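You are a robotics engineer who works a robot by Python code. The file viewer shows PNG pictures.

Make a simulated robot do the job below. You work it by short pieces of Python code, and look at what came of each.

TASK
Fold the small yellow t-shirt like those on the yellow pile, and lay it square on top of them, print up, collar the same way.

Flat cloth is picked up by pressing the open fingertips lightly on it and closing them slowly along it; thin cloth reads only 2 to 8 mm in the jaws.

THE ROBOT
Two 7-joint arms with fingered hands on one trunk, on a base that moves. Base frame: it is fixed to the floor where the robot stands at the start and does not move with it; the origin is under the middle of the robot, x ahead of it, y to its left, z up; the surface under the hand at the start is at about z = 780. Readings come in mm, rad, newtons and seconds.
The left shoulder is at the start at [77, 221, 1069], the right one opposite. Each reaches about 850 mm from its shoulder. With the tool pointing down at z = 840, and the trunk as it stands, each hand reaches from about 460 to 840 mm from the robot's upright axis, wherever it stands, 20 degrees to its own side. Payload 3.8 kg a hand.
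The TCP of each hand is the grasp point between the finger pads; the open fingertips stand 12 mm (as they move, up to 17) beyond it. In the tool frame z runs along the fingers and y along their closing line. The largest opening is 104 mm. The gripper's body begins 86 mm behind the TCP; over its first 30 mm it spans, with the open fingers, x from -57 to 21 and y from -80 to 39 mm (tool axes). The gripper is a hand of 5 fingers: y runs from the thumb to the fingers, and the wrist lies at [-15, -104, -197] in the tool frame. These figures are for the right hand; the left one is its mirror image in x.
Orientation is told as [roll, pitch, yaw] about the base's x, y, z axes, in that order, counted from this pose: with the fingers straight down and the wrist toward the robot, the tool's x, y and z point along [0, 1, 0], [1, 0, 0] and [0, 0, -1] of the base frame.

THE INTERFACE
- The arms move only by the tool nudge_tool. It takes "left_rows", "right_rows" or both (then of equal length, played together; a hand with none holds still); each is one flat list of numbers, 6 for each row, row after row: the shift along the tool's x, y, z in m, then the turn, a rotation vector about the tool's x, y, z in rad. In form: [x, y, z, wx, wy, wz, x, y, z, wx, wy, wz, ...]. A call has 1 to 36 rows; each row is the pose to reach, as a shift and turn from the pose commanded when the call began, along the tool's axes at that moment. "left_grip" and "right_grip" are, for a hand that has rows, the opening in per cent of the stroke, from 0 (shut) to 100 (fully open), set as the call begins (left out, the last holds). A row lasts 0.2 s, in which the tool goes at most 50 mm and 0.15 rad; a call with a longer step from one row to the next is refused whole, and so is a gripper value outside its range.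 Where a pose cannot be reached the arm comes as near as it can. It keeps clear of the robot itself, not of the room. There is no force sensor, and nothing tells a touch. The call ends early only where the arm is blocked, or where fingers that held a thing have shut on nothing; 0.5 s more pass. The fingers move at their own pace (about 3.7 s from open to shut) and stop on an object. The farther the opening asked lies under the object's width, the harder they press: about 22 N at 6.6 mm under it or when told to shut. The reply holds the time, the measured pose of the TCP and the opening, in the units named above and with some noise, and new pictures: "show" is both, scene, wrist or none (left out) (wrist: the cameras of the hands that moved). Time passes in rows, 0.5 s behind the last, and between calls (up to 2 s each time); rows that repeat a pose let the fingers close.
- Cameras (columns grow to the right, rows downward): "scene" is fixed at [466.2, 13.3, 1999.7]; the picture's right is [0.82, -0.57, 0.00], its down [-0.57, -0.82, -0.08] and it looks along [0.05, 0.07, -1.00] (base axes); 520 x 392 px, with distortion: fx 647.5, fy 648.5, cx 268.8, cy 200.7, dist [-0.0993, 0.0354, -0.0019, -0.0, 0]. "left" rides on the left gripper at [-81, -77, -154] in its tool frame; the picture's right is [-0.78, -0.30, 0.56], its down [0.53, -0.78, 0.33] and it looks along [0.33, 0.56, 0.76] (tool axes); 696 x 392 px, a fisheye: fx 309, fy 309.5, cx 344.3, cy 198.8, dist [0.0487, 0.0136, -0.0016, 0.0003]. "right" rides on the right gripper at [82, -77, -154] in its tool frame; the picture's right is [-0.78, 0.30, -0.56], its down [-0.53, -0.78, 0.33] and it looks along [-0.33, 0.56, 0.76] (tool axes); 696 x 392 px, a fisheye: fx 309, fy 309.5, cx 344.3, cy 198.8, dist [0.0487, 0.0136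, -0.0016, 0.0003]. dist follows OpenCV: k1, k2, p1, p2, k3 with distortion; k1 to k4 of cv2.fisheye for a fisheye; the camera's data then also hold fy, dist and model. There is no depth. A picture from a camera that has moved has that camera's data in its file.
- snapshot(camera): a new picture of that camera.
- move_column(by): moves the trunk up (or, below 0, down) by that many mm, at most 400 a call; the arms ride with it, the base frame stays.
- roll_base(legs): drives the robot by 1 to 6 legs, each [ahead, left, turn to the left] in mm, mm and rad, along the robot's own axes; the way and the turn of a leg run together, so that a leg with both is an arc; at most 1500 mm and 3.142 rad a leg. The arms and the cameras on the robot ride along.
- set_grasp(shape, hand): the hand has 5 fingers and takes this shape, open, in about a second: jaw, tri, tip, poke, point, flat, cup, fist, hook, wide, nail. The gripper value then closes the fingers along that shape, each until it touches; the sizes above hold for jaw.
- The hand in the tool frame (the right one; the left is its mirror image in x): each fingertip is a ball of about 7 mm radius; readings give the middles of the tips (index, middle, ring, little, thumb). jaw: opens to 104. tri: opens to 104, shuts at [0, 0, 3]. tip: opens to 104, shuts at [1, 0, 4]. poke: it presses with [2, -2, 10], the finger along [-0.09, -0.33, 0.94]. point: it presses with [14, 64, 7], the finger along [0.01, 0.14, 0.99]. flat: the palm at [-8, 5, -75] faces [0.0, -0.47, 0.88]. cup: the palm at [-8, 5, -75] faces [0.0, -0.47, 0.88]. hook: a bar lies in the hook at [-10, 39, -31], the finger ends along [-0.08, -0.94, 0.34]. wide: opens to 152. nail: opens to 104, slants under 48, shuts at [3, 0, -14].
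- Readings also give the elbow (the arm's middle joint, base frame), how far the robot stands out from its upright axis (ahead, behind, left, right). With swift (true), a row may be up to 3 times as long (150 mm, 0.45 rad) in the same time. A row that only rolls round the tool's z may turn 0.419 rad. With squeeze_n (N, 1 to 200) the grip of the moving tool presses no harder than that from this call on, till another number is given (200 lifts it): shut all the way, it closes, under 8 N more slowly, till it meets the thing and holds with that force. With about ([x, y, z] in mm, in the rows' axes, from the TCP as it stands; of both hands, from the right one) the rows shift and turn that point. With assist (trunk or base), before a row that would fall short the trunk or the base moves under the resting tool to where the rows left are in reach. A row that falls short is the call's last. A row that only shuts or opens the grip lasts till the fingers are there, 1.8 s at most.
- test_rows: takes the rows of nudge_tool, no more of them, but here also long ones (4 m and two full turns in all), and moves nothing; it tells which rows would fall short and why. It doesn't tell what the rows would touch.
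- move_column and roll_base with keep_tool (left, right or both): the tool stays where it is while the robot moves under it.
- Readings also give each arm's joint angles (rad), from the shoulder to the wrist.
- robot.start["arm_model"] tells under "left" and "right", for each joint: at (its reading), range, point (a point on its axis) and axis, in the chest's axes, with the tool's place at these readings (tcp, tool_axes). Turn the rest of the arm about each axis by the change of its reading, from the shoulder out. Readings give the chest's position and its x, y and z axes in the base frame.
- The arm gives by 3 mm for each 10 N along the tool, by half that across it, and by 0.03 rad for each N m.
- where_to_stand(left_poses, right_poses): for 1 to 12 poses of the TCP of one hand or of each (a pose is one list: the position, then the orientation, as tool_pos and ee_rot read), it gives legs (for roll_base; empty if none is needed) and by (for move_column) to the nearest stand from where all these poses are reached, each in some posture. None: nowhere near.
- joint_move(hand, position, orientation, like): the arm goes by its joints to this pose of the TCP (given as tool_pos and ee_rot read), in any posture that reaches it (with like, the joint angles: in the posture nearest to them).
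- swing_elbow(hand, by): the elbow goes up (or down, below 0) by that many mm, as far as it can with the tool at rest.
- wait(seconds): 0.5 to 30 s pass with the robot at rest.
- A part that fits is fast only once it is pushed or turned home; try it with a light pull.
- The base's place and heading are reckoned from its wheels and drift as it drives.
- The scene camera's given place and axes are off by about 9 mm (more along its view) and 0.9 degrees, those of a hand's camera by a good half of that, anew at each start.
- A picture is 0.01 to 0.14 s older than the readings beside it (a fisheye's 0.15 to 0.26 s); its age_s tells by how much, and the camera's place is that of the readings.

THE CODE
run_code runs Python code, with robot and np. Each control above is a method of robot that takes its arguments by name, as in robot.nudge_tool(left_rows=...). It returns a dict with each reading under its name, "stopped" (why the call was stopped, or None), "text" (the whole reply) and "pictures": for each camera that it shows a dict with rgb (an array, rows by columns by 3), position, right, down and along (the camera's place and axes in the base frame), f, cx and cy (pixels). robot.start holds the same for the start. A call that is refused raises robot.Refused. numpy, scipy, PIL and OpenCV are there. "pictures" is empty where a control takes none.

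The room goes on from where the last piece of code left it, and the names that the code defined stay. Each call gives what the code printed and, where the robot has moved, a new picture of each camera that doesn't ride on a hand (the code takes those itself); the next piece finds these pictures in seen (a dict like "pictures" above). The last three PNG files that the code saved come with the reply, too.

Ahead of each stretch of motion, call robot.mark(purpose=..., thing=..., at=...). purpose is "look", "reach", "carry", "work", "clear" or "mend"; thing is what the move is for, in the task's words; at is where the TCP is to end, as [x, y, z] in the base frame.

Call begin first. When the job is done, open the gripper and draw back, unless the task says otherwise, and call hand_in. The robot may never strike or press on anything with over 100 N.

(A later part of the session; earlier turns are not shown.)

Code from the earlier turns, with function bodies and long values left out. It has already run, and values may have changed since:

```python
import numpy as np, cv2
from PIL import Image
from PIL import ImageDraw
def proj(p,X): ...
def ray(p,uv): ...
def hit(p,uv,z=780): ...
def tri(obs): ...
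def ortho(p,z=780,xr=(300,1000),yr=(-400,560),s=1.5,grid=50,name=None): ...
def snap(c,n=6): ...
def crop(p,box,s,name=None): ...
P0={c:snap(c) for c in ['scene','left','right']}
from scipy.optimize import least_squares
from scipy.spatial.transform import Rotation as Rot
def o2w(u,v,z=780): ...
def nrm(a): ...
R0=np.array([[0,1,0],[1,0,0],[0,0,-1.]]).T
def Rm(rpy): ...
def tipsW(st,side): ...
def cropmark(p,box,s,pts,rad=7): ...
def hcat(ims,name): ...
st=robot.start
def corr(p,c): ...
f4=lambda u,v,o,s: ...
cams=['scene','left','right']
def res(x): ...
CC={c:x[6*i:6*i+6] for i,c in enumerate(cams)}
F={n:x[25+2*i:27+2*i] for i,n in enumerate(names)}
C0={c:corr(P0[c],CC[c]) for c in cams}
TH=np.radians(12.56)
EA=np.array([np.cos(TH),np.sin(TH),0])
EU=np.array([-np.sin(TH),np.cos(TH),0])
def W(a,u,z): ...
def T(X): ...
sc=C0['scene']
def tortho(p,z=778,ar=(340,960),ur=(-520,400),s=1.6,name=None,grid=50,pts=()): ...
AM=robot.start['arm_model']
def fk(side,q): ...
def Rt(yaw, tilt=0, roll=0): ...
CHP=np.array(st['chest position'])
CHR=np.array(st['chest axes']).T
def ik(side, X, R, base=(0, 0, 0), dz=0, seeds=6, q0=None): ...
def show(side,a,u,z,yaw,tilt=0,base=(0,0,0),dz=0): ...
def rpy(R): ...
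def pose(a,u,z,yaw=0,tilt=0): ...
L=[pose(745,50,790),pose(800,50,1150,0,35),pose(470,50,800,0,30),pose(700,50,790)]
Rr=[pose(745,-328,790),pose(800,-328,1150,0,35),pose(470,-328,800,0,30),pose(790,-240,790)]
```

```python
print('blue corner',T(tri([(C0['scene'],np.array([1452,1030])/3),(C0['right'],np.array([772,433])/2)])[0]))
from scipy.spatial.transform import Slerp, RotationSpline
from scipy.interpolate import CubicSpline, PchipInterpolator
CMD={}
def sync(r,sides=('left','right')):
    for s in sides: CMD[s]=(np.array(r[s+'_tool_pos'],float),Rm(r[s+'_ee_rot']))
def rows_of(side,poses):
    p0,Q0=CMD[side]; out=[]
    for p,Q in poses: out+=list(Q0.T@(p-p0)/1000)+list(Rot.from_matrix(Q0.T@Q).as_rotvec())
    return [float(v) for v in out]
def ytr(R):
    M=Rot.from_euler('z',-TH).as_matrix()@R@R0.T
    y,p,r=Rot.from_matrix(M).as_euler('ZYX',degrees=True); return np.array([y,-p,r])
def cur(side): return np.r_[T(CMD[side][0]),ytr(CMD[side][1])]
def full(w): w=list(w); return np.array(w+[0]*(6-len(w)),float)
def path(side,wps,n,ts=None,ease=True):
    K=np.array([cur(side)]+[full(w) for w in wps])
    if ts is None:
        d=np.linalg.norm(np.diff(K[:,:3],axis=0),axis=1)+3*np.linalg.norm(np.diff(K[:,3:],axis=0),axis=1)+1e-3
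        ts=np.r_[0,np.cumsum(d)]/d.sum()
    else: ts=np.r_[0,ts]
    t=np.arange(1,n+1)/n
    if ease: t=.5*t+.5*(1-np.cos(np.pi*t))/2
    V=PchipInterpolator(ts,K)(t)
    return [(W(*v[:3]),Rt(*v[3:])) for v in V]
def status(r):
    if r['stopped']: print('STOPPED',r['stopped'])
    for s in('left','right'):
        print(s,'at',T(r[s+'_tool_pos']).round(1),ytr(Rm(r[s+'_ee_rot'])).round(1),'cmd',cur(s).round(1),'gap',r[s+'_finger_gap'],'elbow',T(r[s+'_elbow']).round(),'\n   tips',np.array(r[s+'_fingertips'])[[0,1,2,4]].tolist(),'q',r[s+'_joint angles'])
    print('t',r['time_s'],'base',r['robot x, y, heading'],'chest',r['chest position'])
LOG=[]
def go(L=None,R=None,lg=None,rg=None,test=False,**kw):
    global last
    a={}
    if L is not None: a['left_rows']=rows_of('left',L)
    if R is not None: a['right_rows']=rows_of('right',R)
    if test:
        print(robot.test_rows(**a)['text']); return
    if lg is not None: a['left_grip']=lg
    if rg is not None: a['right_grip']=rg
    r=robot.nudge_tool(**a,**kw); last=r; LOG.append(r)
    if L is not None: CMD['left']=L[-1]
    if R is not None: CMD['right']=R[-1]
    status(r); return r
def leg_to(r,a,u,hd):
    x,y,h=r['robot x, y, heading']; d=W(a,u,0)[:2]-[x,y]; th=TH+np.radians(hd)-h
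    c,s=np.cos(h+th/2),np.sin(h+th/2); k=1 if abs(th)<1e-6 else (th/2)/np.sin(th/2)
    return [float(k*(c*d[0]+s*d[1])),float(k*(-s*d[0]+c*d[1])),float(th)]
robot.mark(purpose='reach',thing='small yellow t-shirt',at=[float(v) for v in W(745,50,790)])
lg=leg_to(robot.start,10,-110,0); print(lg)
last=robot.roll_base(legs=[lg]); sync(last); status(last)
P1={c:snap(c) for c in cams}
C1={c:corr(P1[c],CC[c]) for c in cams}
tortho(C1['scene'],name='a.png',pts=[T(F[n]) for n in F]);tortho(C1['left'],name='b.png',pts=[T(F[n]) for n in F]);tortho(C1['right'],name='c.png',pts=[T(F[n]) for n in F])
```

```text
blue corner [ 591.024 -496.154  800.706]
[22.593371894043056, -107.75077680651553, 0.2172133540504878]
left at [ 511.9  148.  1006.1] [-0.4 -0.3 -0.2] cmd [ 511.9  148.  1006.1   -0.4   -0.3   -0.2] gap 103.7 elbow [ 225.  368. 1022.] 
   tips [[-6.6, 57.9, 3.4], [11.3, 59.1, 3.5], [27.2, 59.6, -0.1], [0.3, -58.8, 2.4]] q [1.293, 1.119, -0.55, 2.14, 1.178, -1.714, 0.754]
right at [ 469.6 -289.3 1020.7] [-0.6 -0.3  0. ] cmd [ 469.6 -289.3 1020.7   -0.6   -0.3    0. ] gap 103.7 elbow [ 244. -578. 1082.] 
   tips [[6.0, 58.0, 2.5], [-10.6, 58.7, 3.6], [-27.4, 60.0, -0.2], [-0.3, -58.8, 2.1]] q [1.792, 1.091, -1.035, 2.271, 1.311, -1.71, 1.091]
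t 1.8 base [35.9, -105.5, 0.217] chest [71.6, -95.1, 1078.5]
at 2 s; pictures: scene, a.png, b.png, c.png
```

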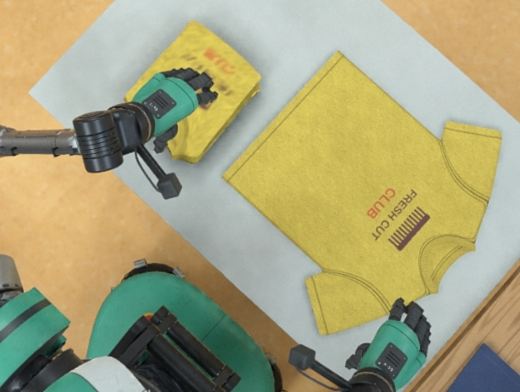

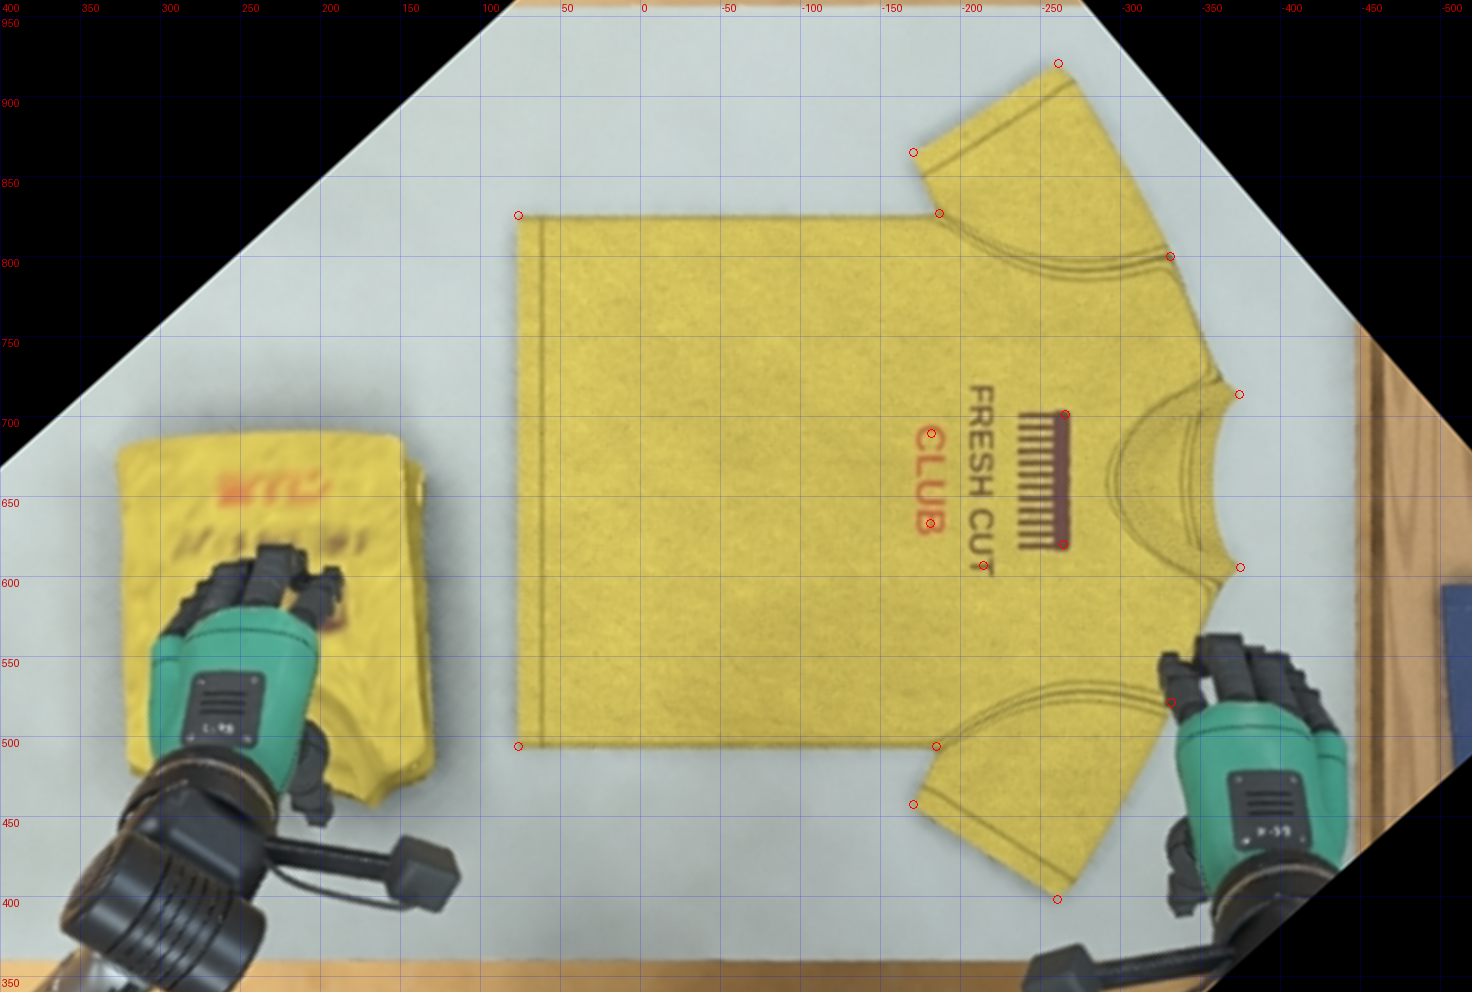

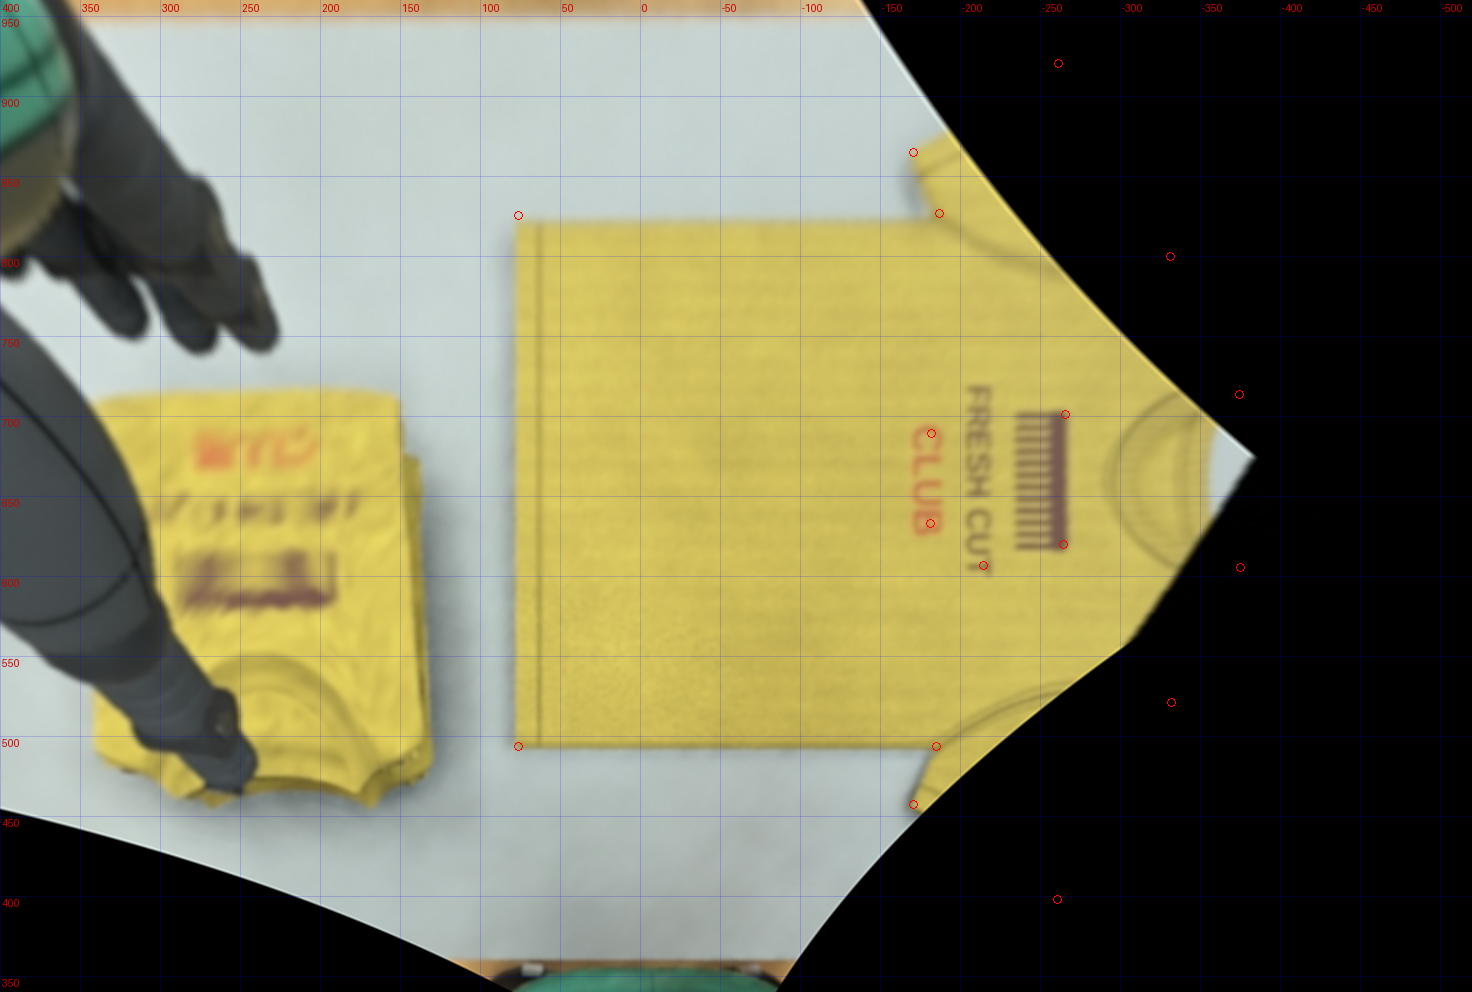

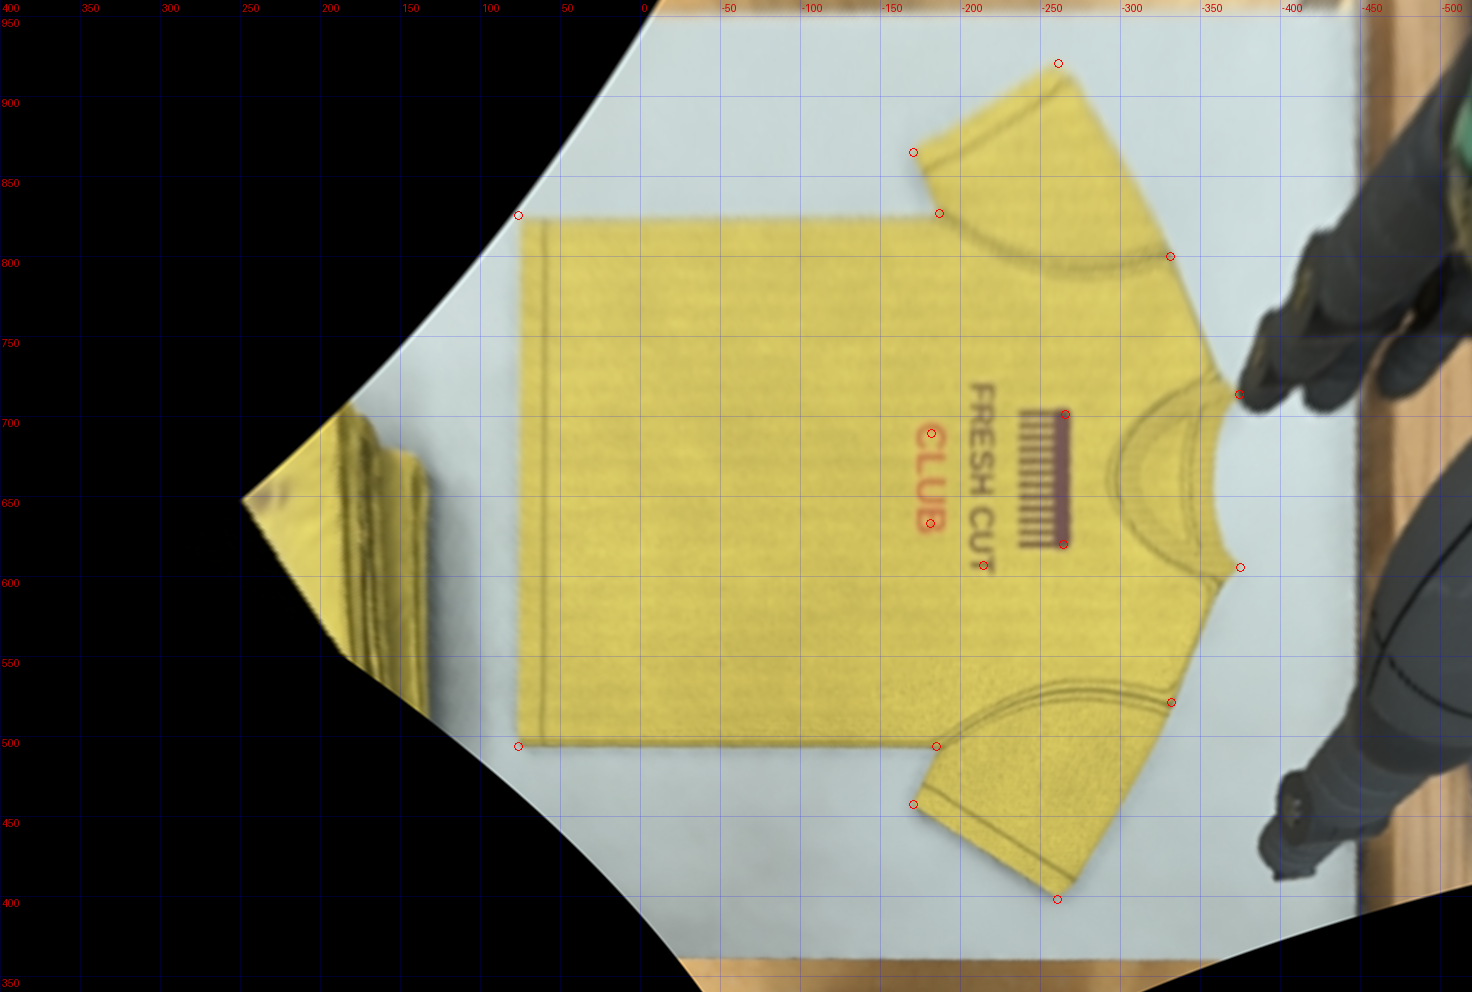

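```python
robot.mark(purpose='reach',thing='small yellow t-shirt',at=[float(v) for v in W(748,50,790)])
L=path('left',[(690,75,915),(748,50,825)],13); R=path('right',[(680,-318,920),(748,-324,825)],13)
go(L,R,test=True)
go(L,R,lg=50,rg=50)
P2={c:snap(c) for c in cams}; C2={c:corr(P2[c],CC[c]) for c in cams}
for c,n in(('left','a'),('right','b')):
    cropmark(C2[c],(0,0,696,392),2,tipsW(last,c)).save(n+'.png')
hcat([tortho(C2['left'],ar=(580,900),ur=(-280,120),s=2,pts=[T(F[n]) for n in F]),tortho(C2['right'],ar=(580,900),ur=(-420,-100),s=2,pts=[T(F[n]) for n in F])],'c.png')
```

```text
every row is in reach
left fingertips at the last pose, as now bent (base frame): [[777.0, 218.0, 822.0], [774.0, 235.0, 821.0], [772.0, 251.0, 825.0], [765.0, 266.0, 844.0], [661.0, 198.0, 823.0]]
right fingertips at the last pose, as now bent (base frame): [[856.0, -136.0, 822.0], [860.0, -152.0, 821.0], [864.0, -169.0, 825.0], [865.0, -184.0, 844.0], [743.0, -167.0, 823.0]]
left at [747.8  50.1 824.9] [ 0.2 -0.2  0.1] cmd [748.  50. 825.   0.  -0.   0.] gap 51.5 elbow [350. 205. 973.] 
   tips [[-6.5, 33.3, 4.5], [11.8, 32.9, 3.8], [27.4, 34.1, 0.0], [-0.5, -34.3, 3.6]] q [1.393, 0.408, -0.948, 1.107, 0.693, -1.215, 0.555]
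right at [ 748.  -324.8  824.7] [ 0.  -0.   0.2] cmd [ 748. -324.  825.    0.   -0.    0.] gap 51.8 elbow [ 340. -468. 1013.] 
   tips [[5.7, 32.3, 3.6], [-11.4, 33.2, 4.8], [-27.2, 33.8, 0.6], [0.1, -32.5, 3.1]] q [1.555, 0.583, -1.269, 1.11, 0.986, -1.056, 0.564]
t 5.1 base [35.8, -105.5, 0.217] chest [71.7, -95.5, 1078.3]
at 5 s; pictures: scene, a.png, b.png, c.png
```

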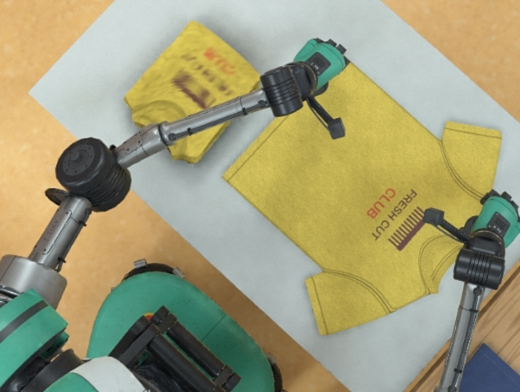

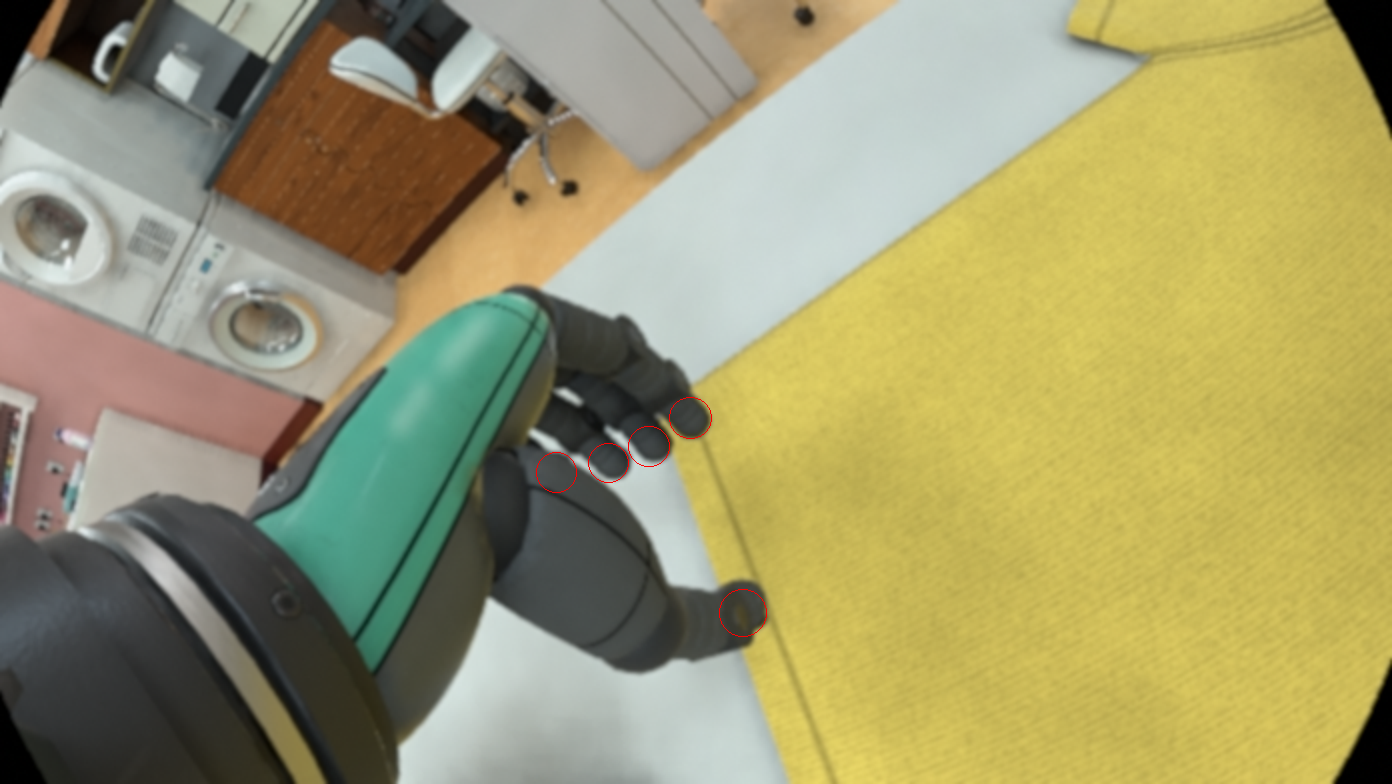

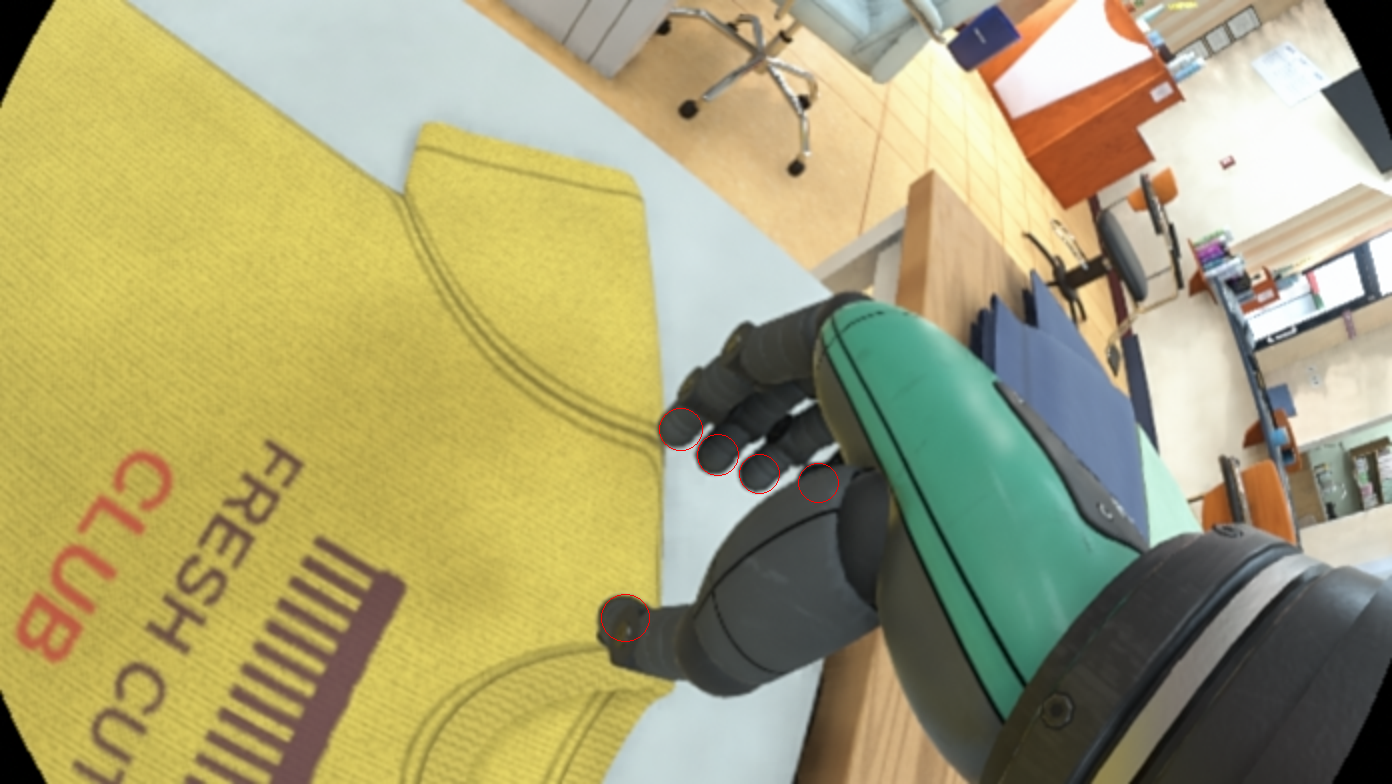

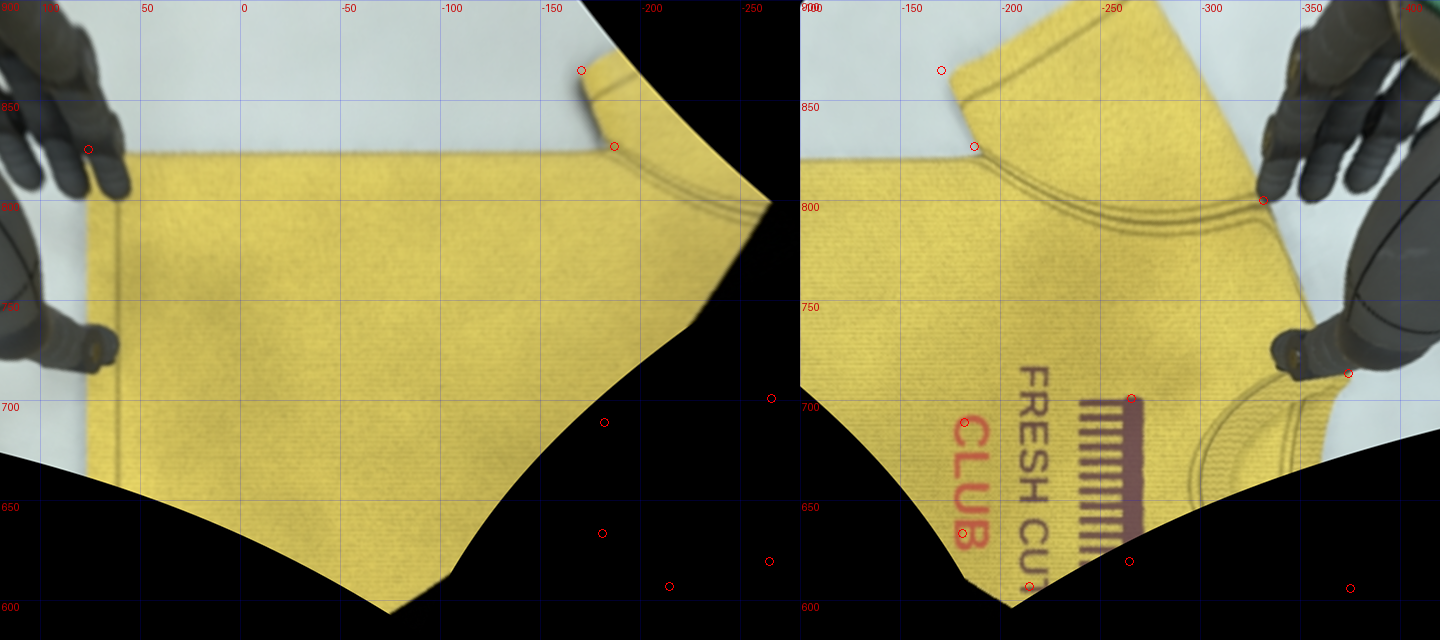

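```python
def gray(im): 
    a=np.array(im).astype(np.float32); return cv2.GaussianBlur(a[...,0]*.5+a[...,1]*.5-a[...,2]*.3,(0,0),2.5)
def hp(g): return g-cv2.GaussianBlur(g,(0,0),14)
def align(pa,pb,z,ar,ur):
    A=hp(gray(tortho(pa,z,ar,ur,2,grid=0)));B=hp(gray(tortho(pb,z,ar,ur,2,grid=0)))
    M=np.eye(2,3,dtype=np.float32)
    sh,_=cv2.phaseCorrelate(A,B); M[:,2]=sh if max(map(abs,sh))<20 else 0
    cc,M=cv2.findTransformECC(A,B,M,cv2.MOTION_AFFINE,(3,200,1e-6),None,5); return cc,M
for ref,nm in((C0['right'],'r0'),(C1['right'],'r1'),(C1['scene'],'sc')):
  for z in (774,778,782):
    cc,M=align(ref,C2['right'],z,(665,900),(-315,-160)); print(nm,z,round(cc,3),M.ravel())
tortho(C2['scene'],820,(420,720),(90,360),4,'a.png',grid=20)
```

```text
r0 774 0.898 [1.    0.002 2.343 0.001 1.008 5.568]
r0 778 0.902 [0.991 0.003 5.199 0.001 0.998 3.489]
r0 782 0.906 [0.981 0.002 8.228 0.001 0.989 1.466]
r1 774 0.911 [0.996 0.003 4.742 0.003 1.002 9.632]
r1 778 0.915 [0.987 0.002 7.052 0.003 0.993 8.375]
r1 782 0.919 [0.978 0.002 9.434 0.002 0.983 7.174]
sc 774 0.959 [1.005 0.002 3.846 0.001 1.009 0.519]
sc 778 0.96 [0.989 0.002 7.608 0.001 0.993 6.316]
sc 782 0.961 [ 0.973  0.002 11.337  0.001  0.977 12.24 ]
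at 5 s; pictures: a.png
```

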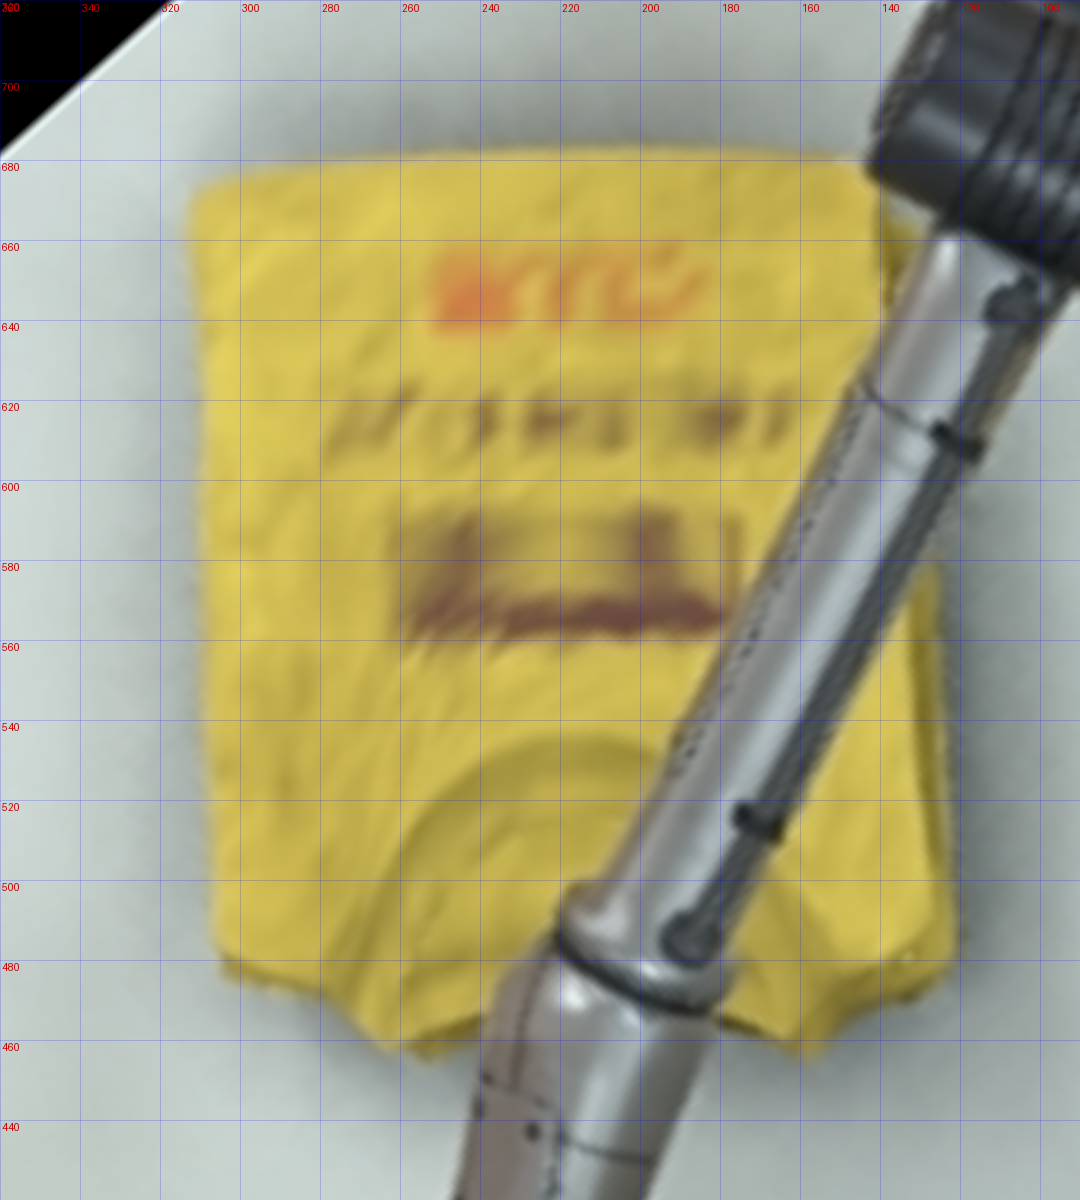

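```python
go(path('left',[(747,50,790)],4),path('right',[(746,-325,790)],4))
def tipz(r): print('tip bottoms',{s:(tipsW(r,s)[[0,1,2,4],2]-7).round(1).tolist() for s in('left','right')})
tipz(last)
def wr(name='a.png',box=(250,150,450,350),s=4,n=3):
    global PP
    PP={c:corr(snap(c,n),CC[c]) for c in cams}
    hcat([crop(PP['left'],box,s),crop(PP['right'],(696-box[2],box[1],696-box[0],box[3]),s)],name)
wr()
```

```text
left at [747.   49.6 791. ] [ 0.2 -0.1  0.1] cmd [747.  50. 790.   0.  -0.   0.] gap 51.7 elbow [345. 203. 960.] 
   tips [[-6.5, 33.3, 4.5], [11.8, 32.9, 3.8], [27.4, 34.1, 0.0], [-0.5, -34.3, 3.6]] q [1.342, 0.401, -0.956, 1.086, 0.663, -1.15, 0.564]
right at [ 745.6 -324.9  789.5] [ 0.2 -0.   0.2] cmd [ 746. -325.  790.    0.   -0.    0.] gap 51.8 elbow [ 338. -467.  998.] 
   tips [[5.7, 32.3, 3.6], [-11.4, 33.2, 4.8], [-27.2, 33.8, 0.6], [0.1, -32.5, 3.1]] q [1.497, 0.578, -1.274, 1.098, 0.953, -0.997, 0.579]
t 6.3 base [35.8, -105.5, 0.217] chest [71.7, -95.8, 1078.6]
tip bottoms {'left': [779.4, 780.1, 784.0, 780.5], 'right': [778.9, 777.7, 781.8, 779.4]}
at 6 s; pictures: scene, a.png
```

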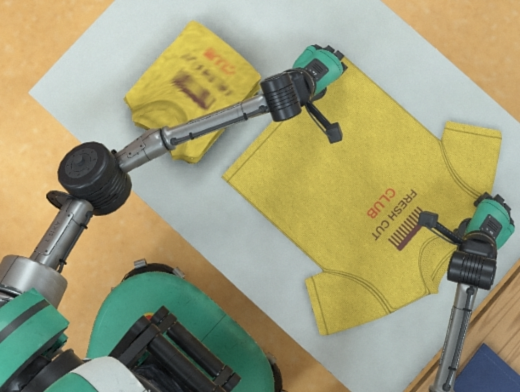

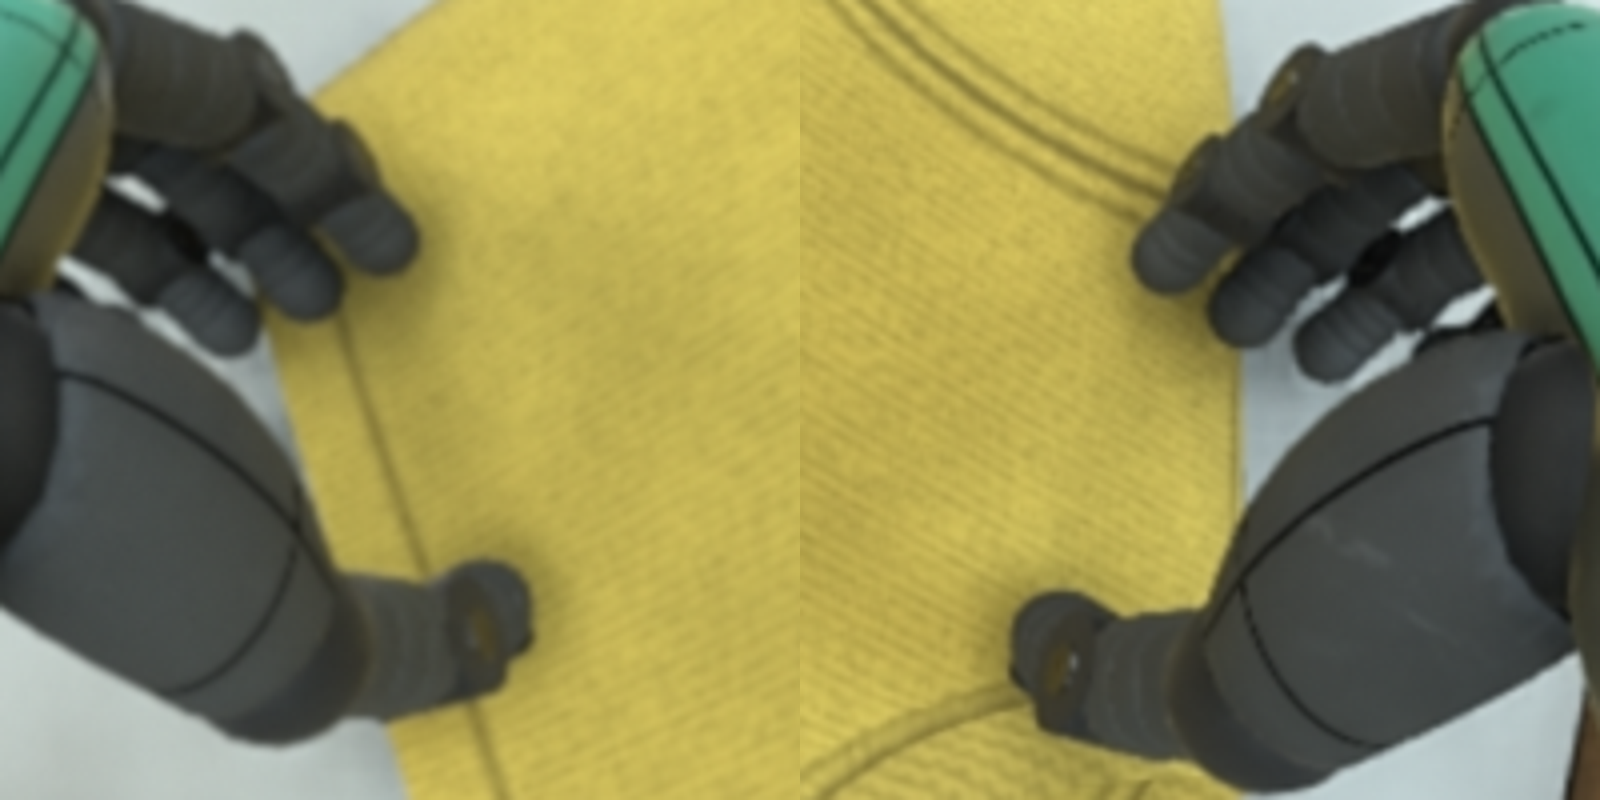

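```python
go(path('left',[(747,50,784.5)],2),path('right',[(746,-325,784.5)],2)); tipz(last); wr()
```

```text
left at [747.   49.9 790.2] [0.1 0.2 0.1] cmd [747.   50.  784.5   0.   -0.    0. ] gap 52.2 elbow [345. 203. 959.] 
   tips [[-6.5, 33.3, 4.5], [11.8, 32.9, 3.8], [27.4, 34.1, 0.0], [-0.5, -34.3, 3.6]] q [1.339, 0.4, -0.955, 1.082, 0.66, -1.143, 0.564]
right at [ 745.3 -324.9  787.7] [0.2 0.1 0.2] cmd [ 746.  -325.   784.5    0.    -0.     0. ] gap 51.5 elbow [ 338. -466.  997.] 
   tips [[5.7, 32.3, 3.6], [-11.4, 33.2, 4.8], [-27.2, 33.8, 0.6], [0.1, -32.5, 3.1]] q [1.492, 0.576, -1.274, 1.093, 0.951, -0.99, 0.578]
t 7.1 base [35.9, -105.5, 0.217] chest [70.3, -95.7, 1078.6]
tip bottoms {'left': [778.8, 779.6, 783.4, 779.5], 'right': [777.2, 775.9, 780.1, 777.5]}
at 7 s; pictures: scene, a.png
```

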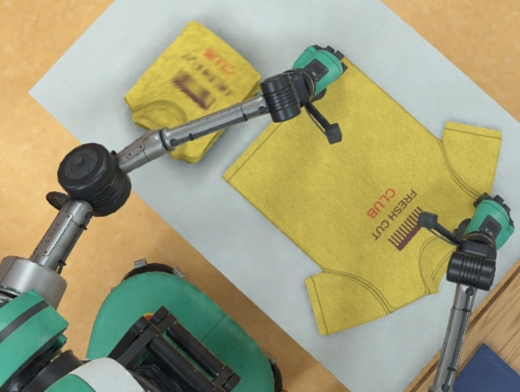

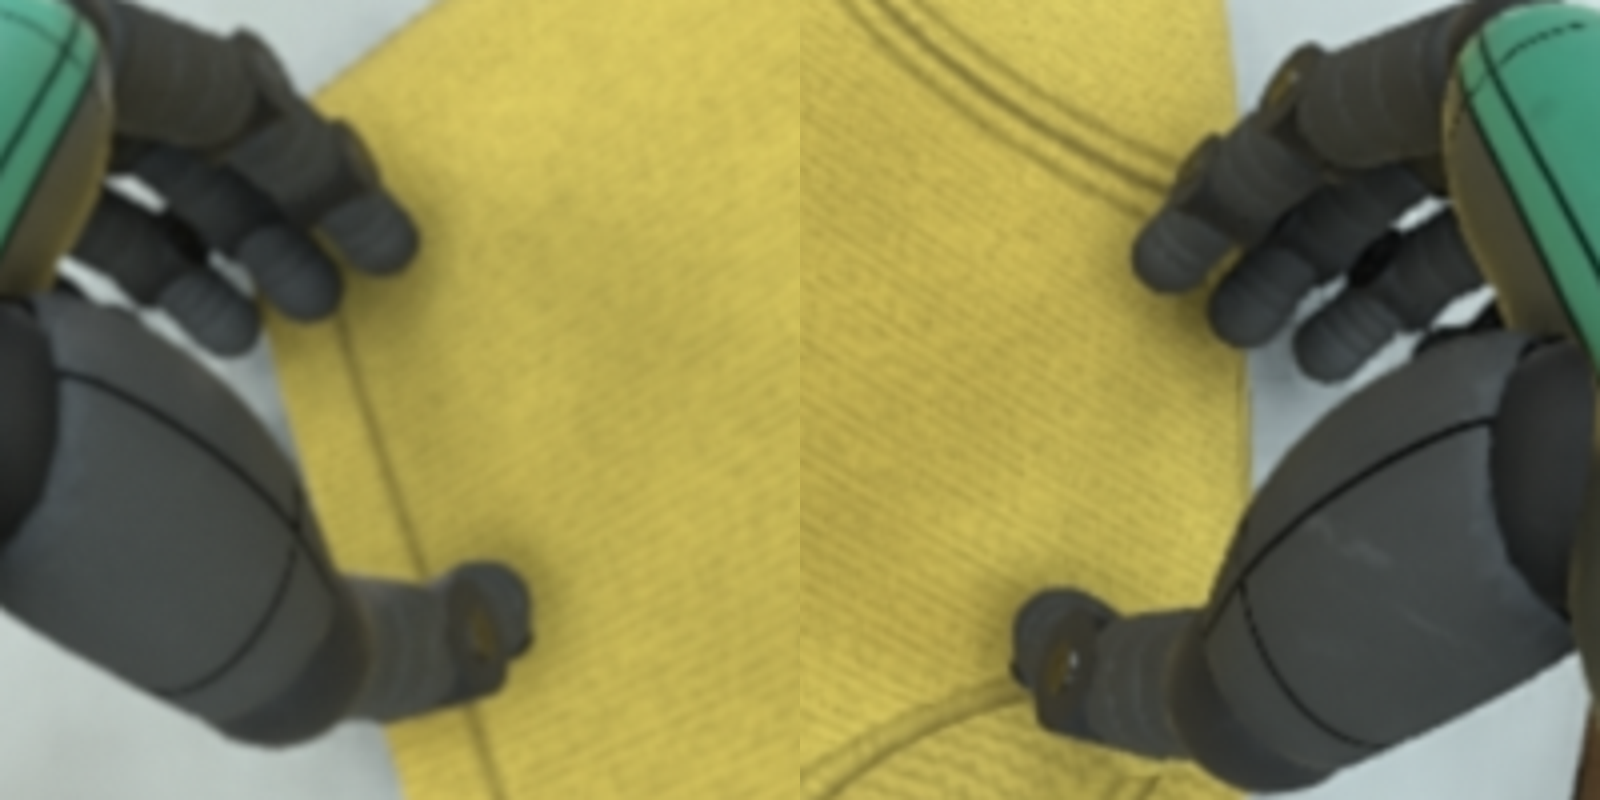

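```python
ZL,ZR=790.5,788.0
def hold(side,w,n): return [(W(*w[:3]),Rt(*full(w)[3:]))]*n
go(hold('left',(747,50,ZL-2.2),11),hold('right',(746,-325,ZR-2.2),11),lg=0,rg=0); tipz(last); wr()
```

```text
left at [746.8  49.  791.9] [ 0.2 -0.   0.1] cmd [747.   50.  788.3   0.   -0.    0. ] gap 0.0 elbow [346. 202. 960.] 
   tips [[-6.8, 3.8, 4.8], [11.5, 4.1, 4.7], [26.5, 0.7, 1.3], [0.0, -11.9, 4.4]] q [1.342, 0.398, -0.955, 1.082, 0.661, -1.15, 0.562]
right at [ 745.6 -325.1  788.8] [0.2 0.1 0.2] cmd [ 746.  -325.   785.8    0.    -0.     0. ] gap 0.0 elbow [ 338. -467.  998.] 
   tips [[6.2, 4.5, 5.1], [-9.8, 3.7, 4.4], [-28.1, 0.5, 0.7], [0.3, -13.5, 3.3]] q [1.496, 0.576, -1.272, 1.094, 0.953, -0.993, 0.578]
t 9.8 base [35.8, -105.5, 0.217] chest [70.7, -95.5, 1078.4]
tip bottoms {'left': [780.1, 780.2, 783.7, 780.5], 'right': [776.7, 777.4, 781.0, 778.5]}
at 10 s; pictures: scene, a.png
```

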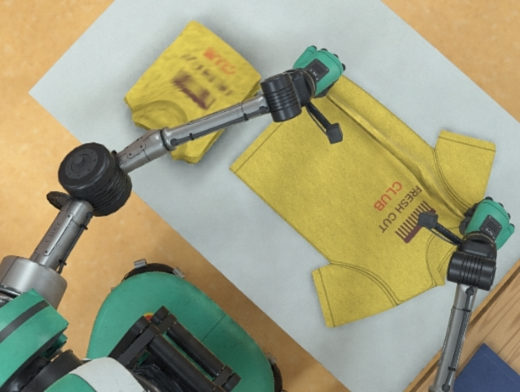

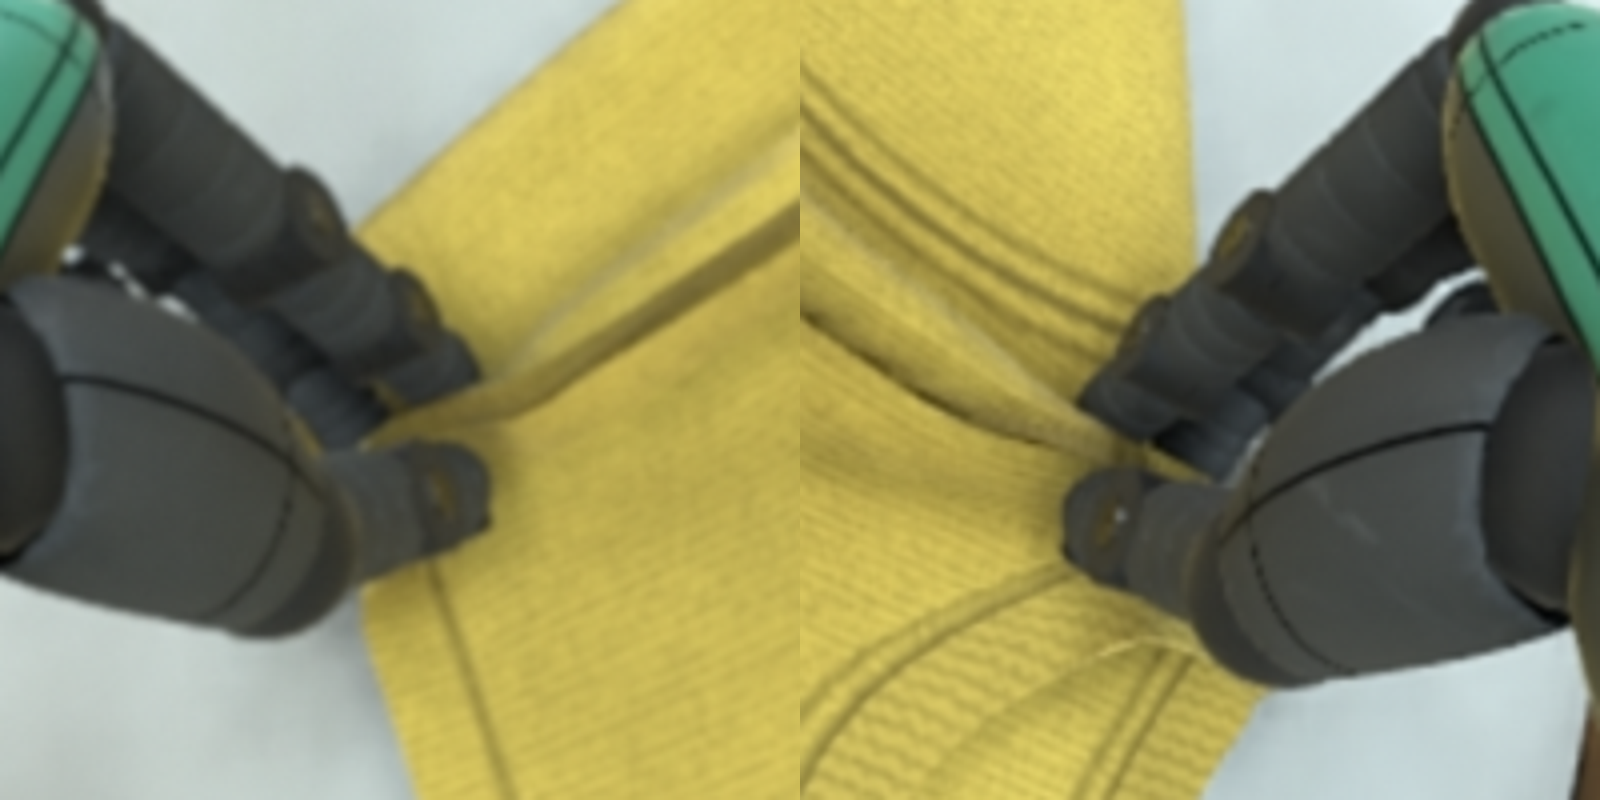

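```python
tortho(PP['scene'],name='b.png')
robot.mark(purpose='work',thing='small yellow t-shirt',at=[float(v) for v in W(800,50,1160)])
go(path('left',[(752,51,880,0,5)],6),path('right',[(751,-326,878,0,5)],6))
def allv(n=3):
    global PP
    PP={c:corr(snap(c,n),CC[c]) for c in cams}
    crop(PP['scene'],(0,0,520,392),3,'s.png')
    o=Image.new('RGB',(1392,1568)); o.paste(crop(PP['left'],(0,0,696,392),2),(0,0)); o.paste(crop(PP['right'],(0,0,696,392),2),(0,784)); o.save('w.png')
allv()
```

```text
left at [751.9  50.4 879. ] [-0.1  5.   0.2] cmd [752.  51. 880.  -0.   5.   0.] gap 0.0 elbow [349. 217. 986.] 
   tips [[-6.8, 3.8, 4.8], [10.6, 3.3, 3.8], [26.5, 0.7, 1.3], [0.2, -10.0, 4.4]] q [1.429, 0.45, -0.927, 1.211, 0.67, -1.243, 0.585]
right at [ 751.1 -326.1  877.9] [0.2 4.8 0.1] cmd [ 751. -326.  878.   -0.    5.    0.] gap 0.0 elbow [ 335. -482. 1029.] 
   tips [[5.5, 4.7, 4.7], [-9.9, 4.8, 3.4], [-28.1, 0.5, 0.7], [0.2, -11.3, 3.9]] q [1.604, 0.639, -1.244, 1.215, 0.956, -1.079, 0.604]
t 11.6 base [35.8, -105.5, 0.217] chest [71.9, -95.6, 1079.1]
at 12 s; pictures: scene, b.png, s.png, w.png
```

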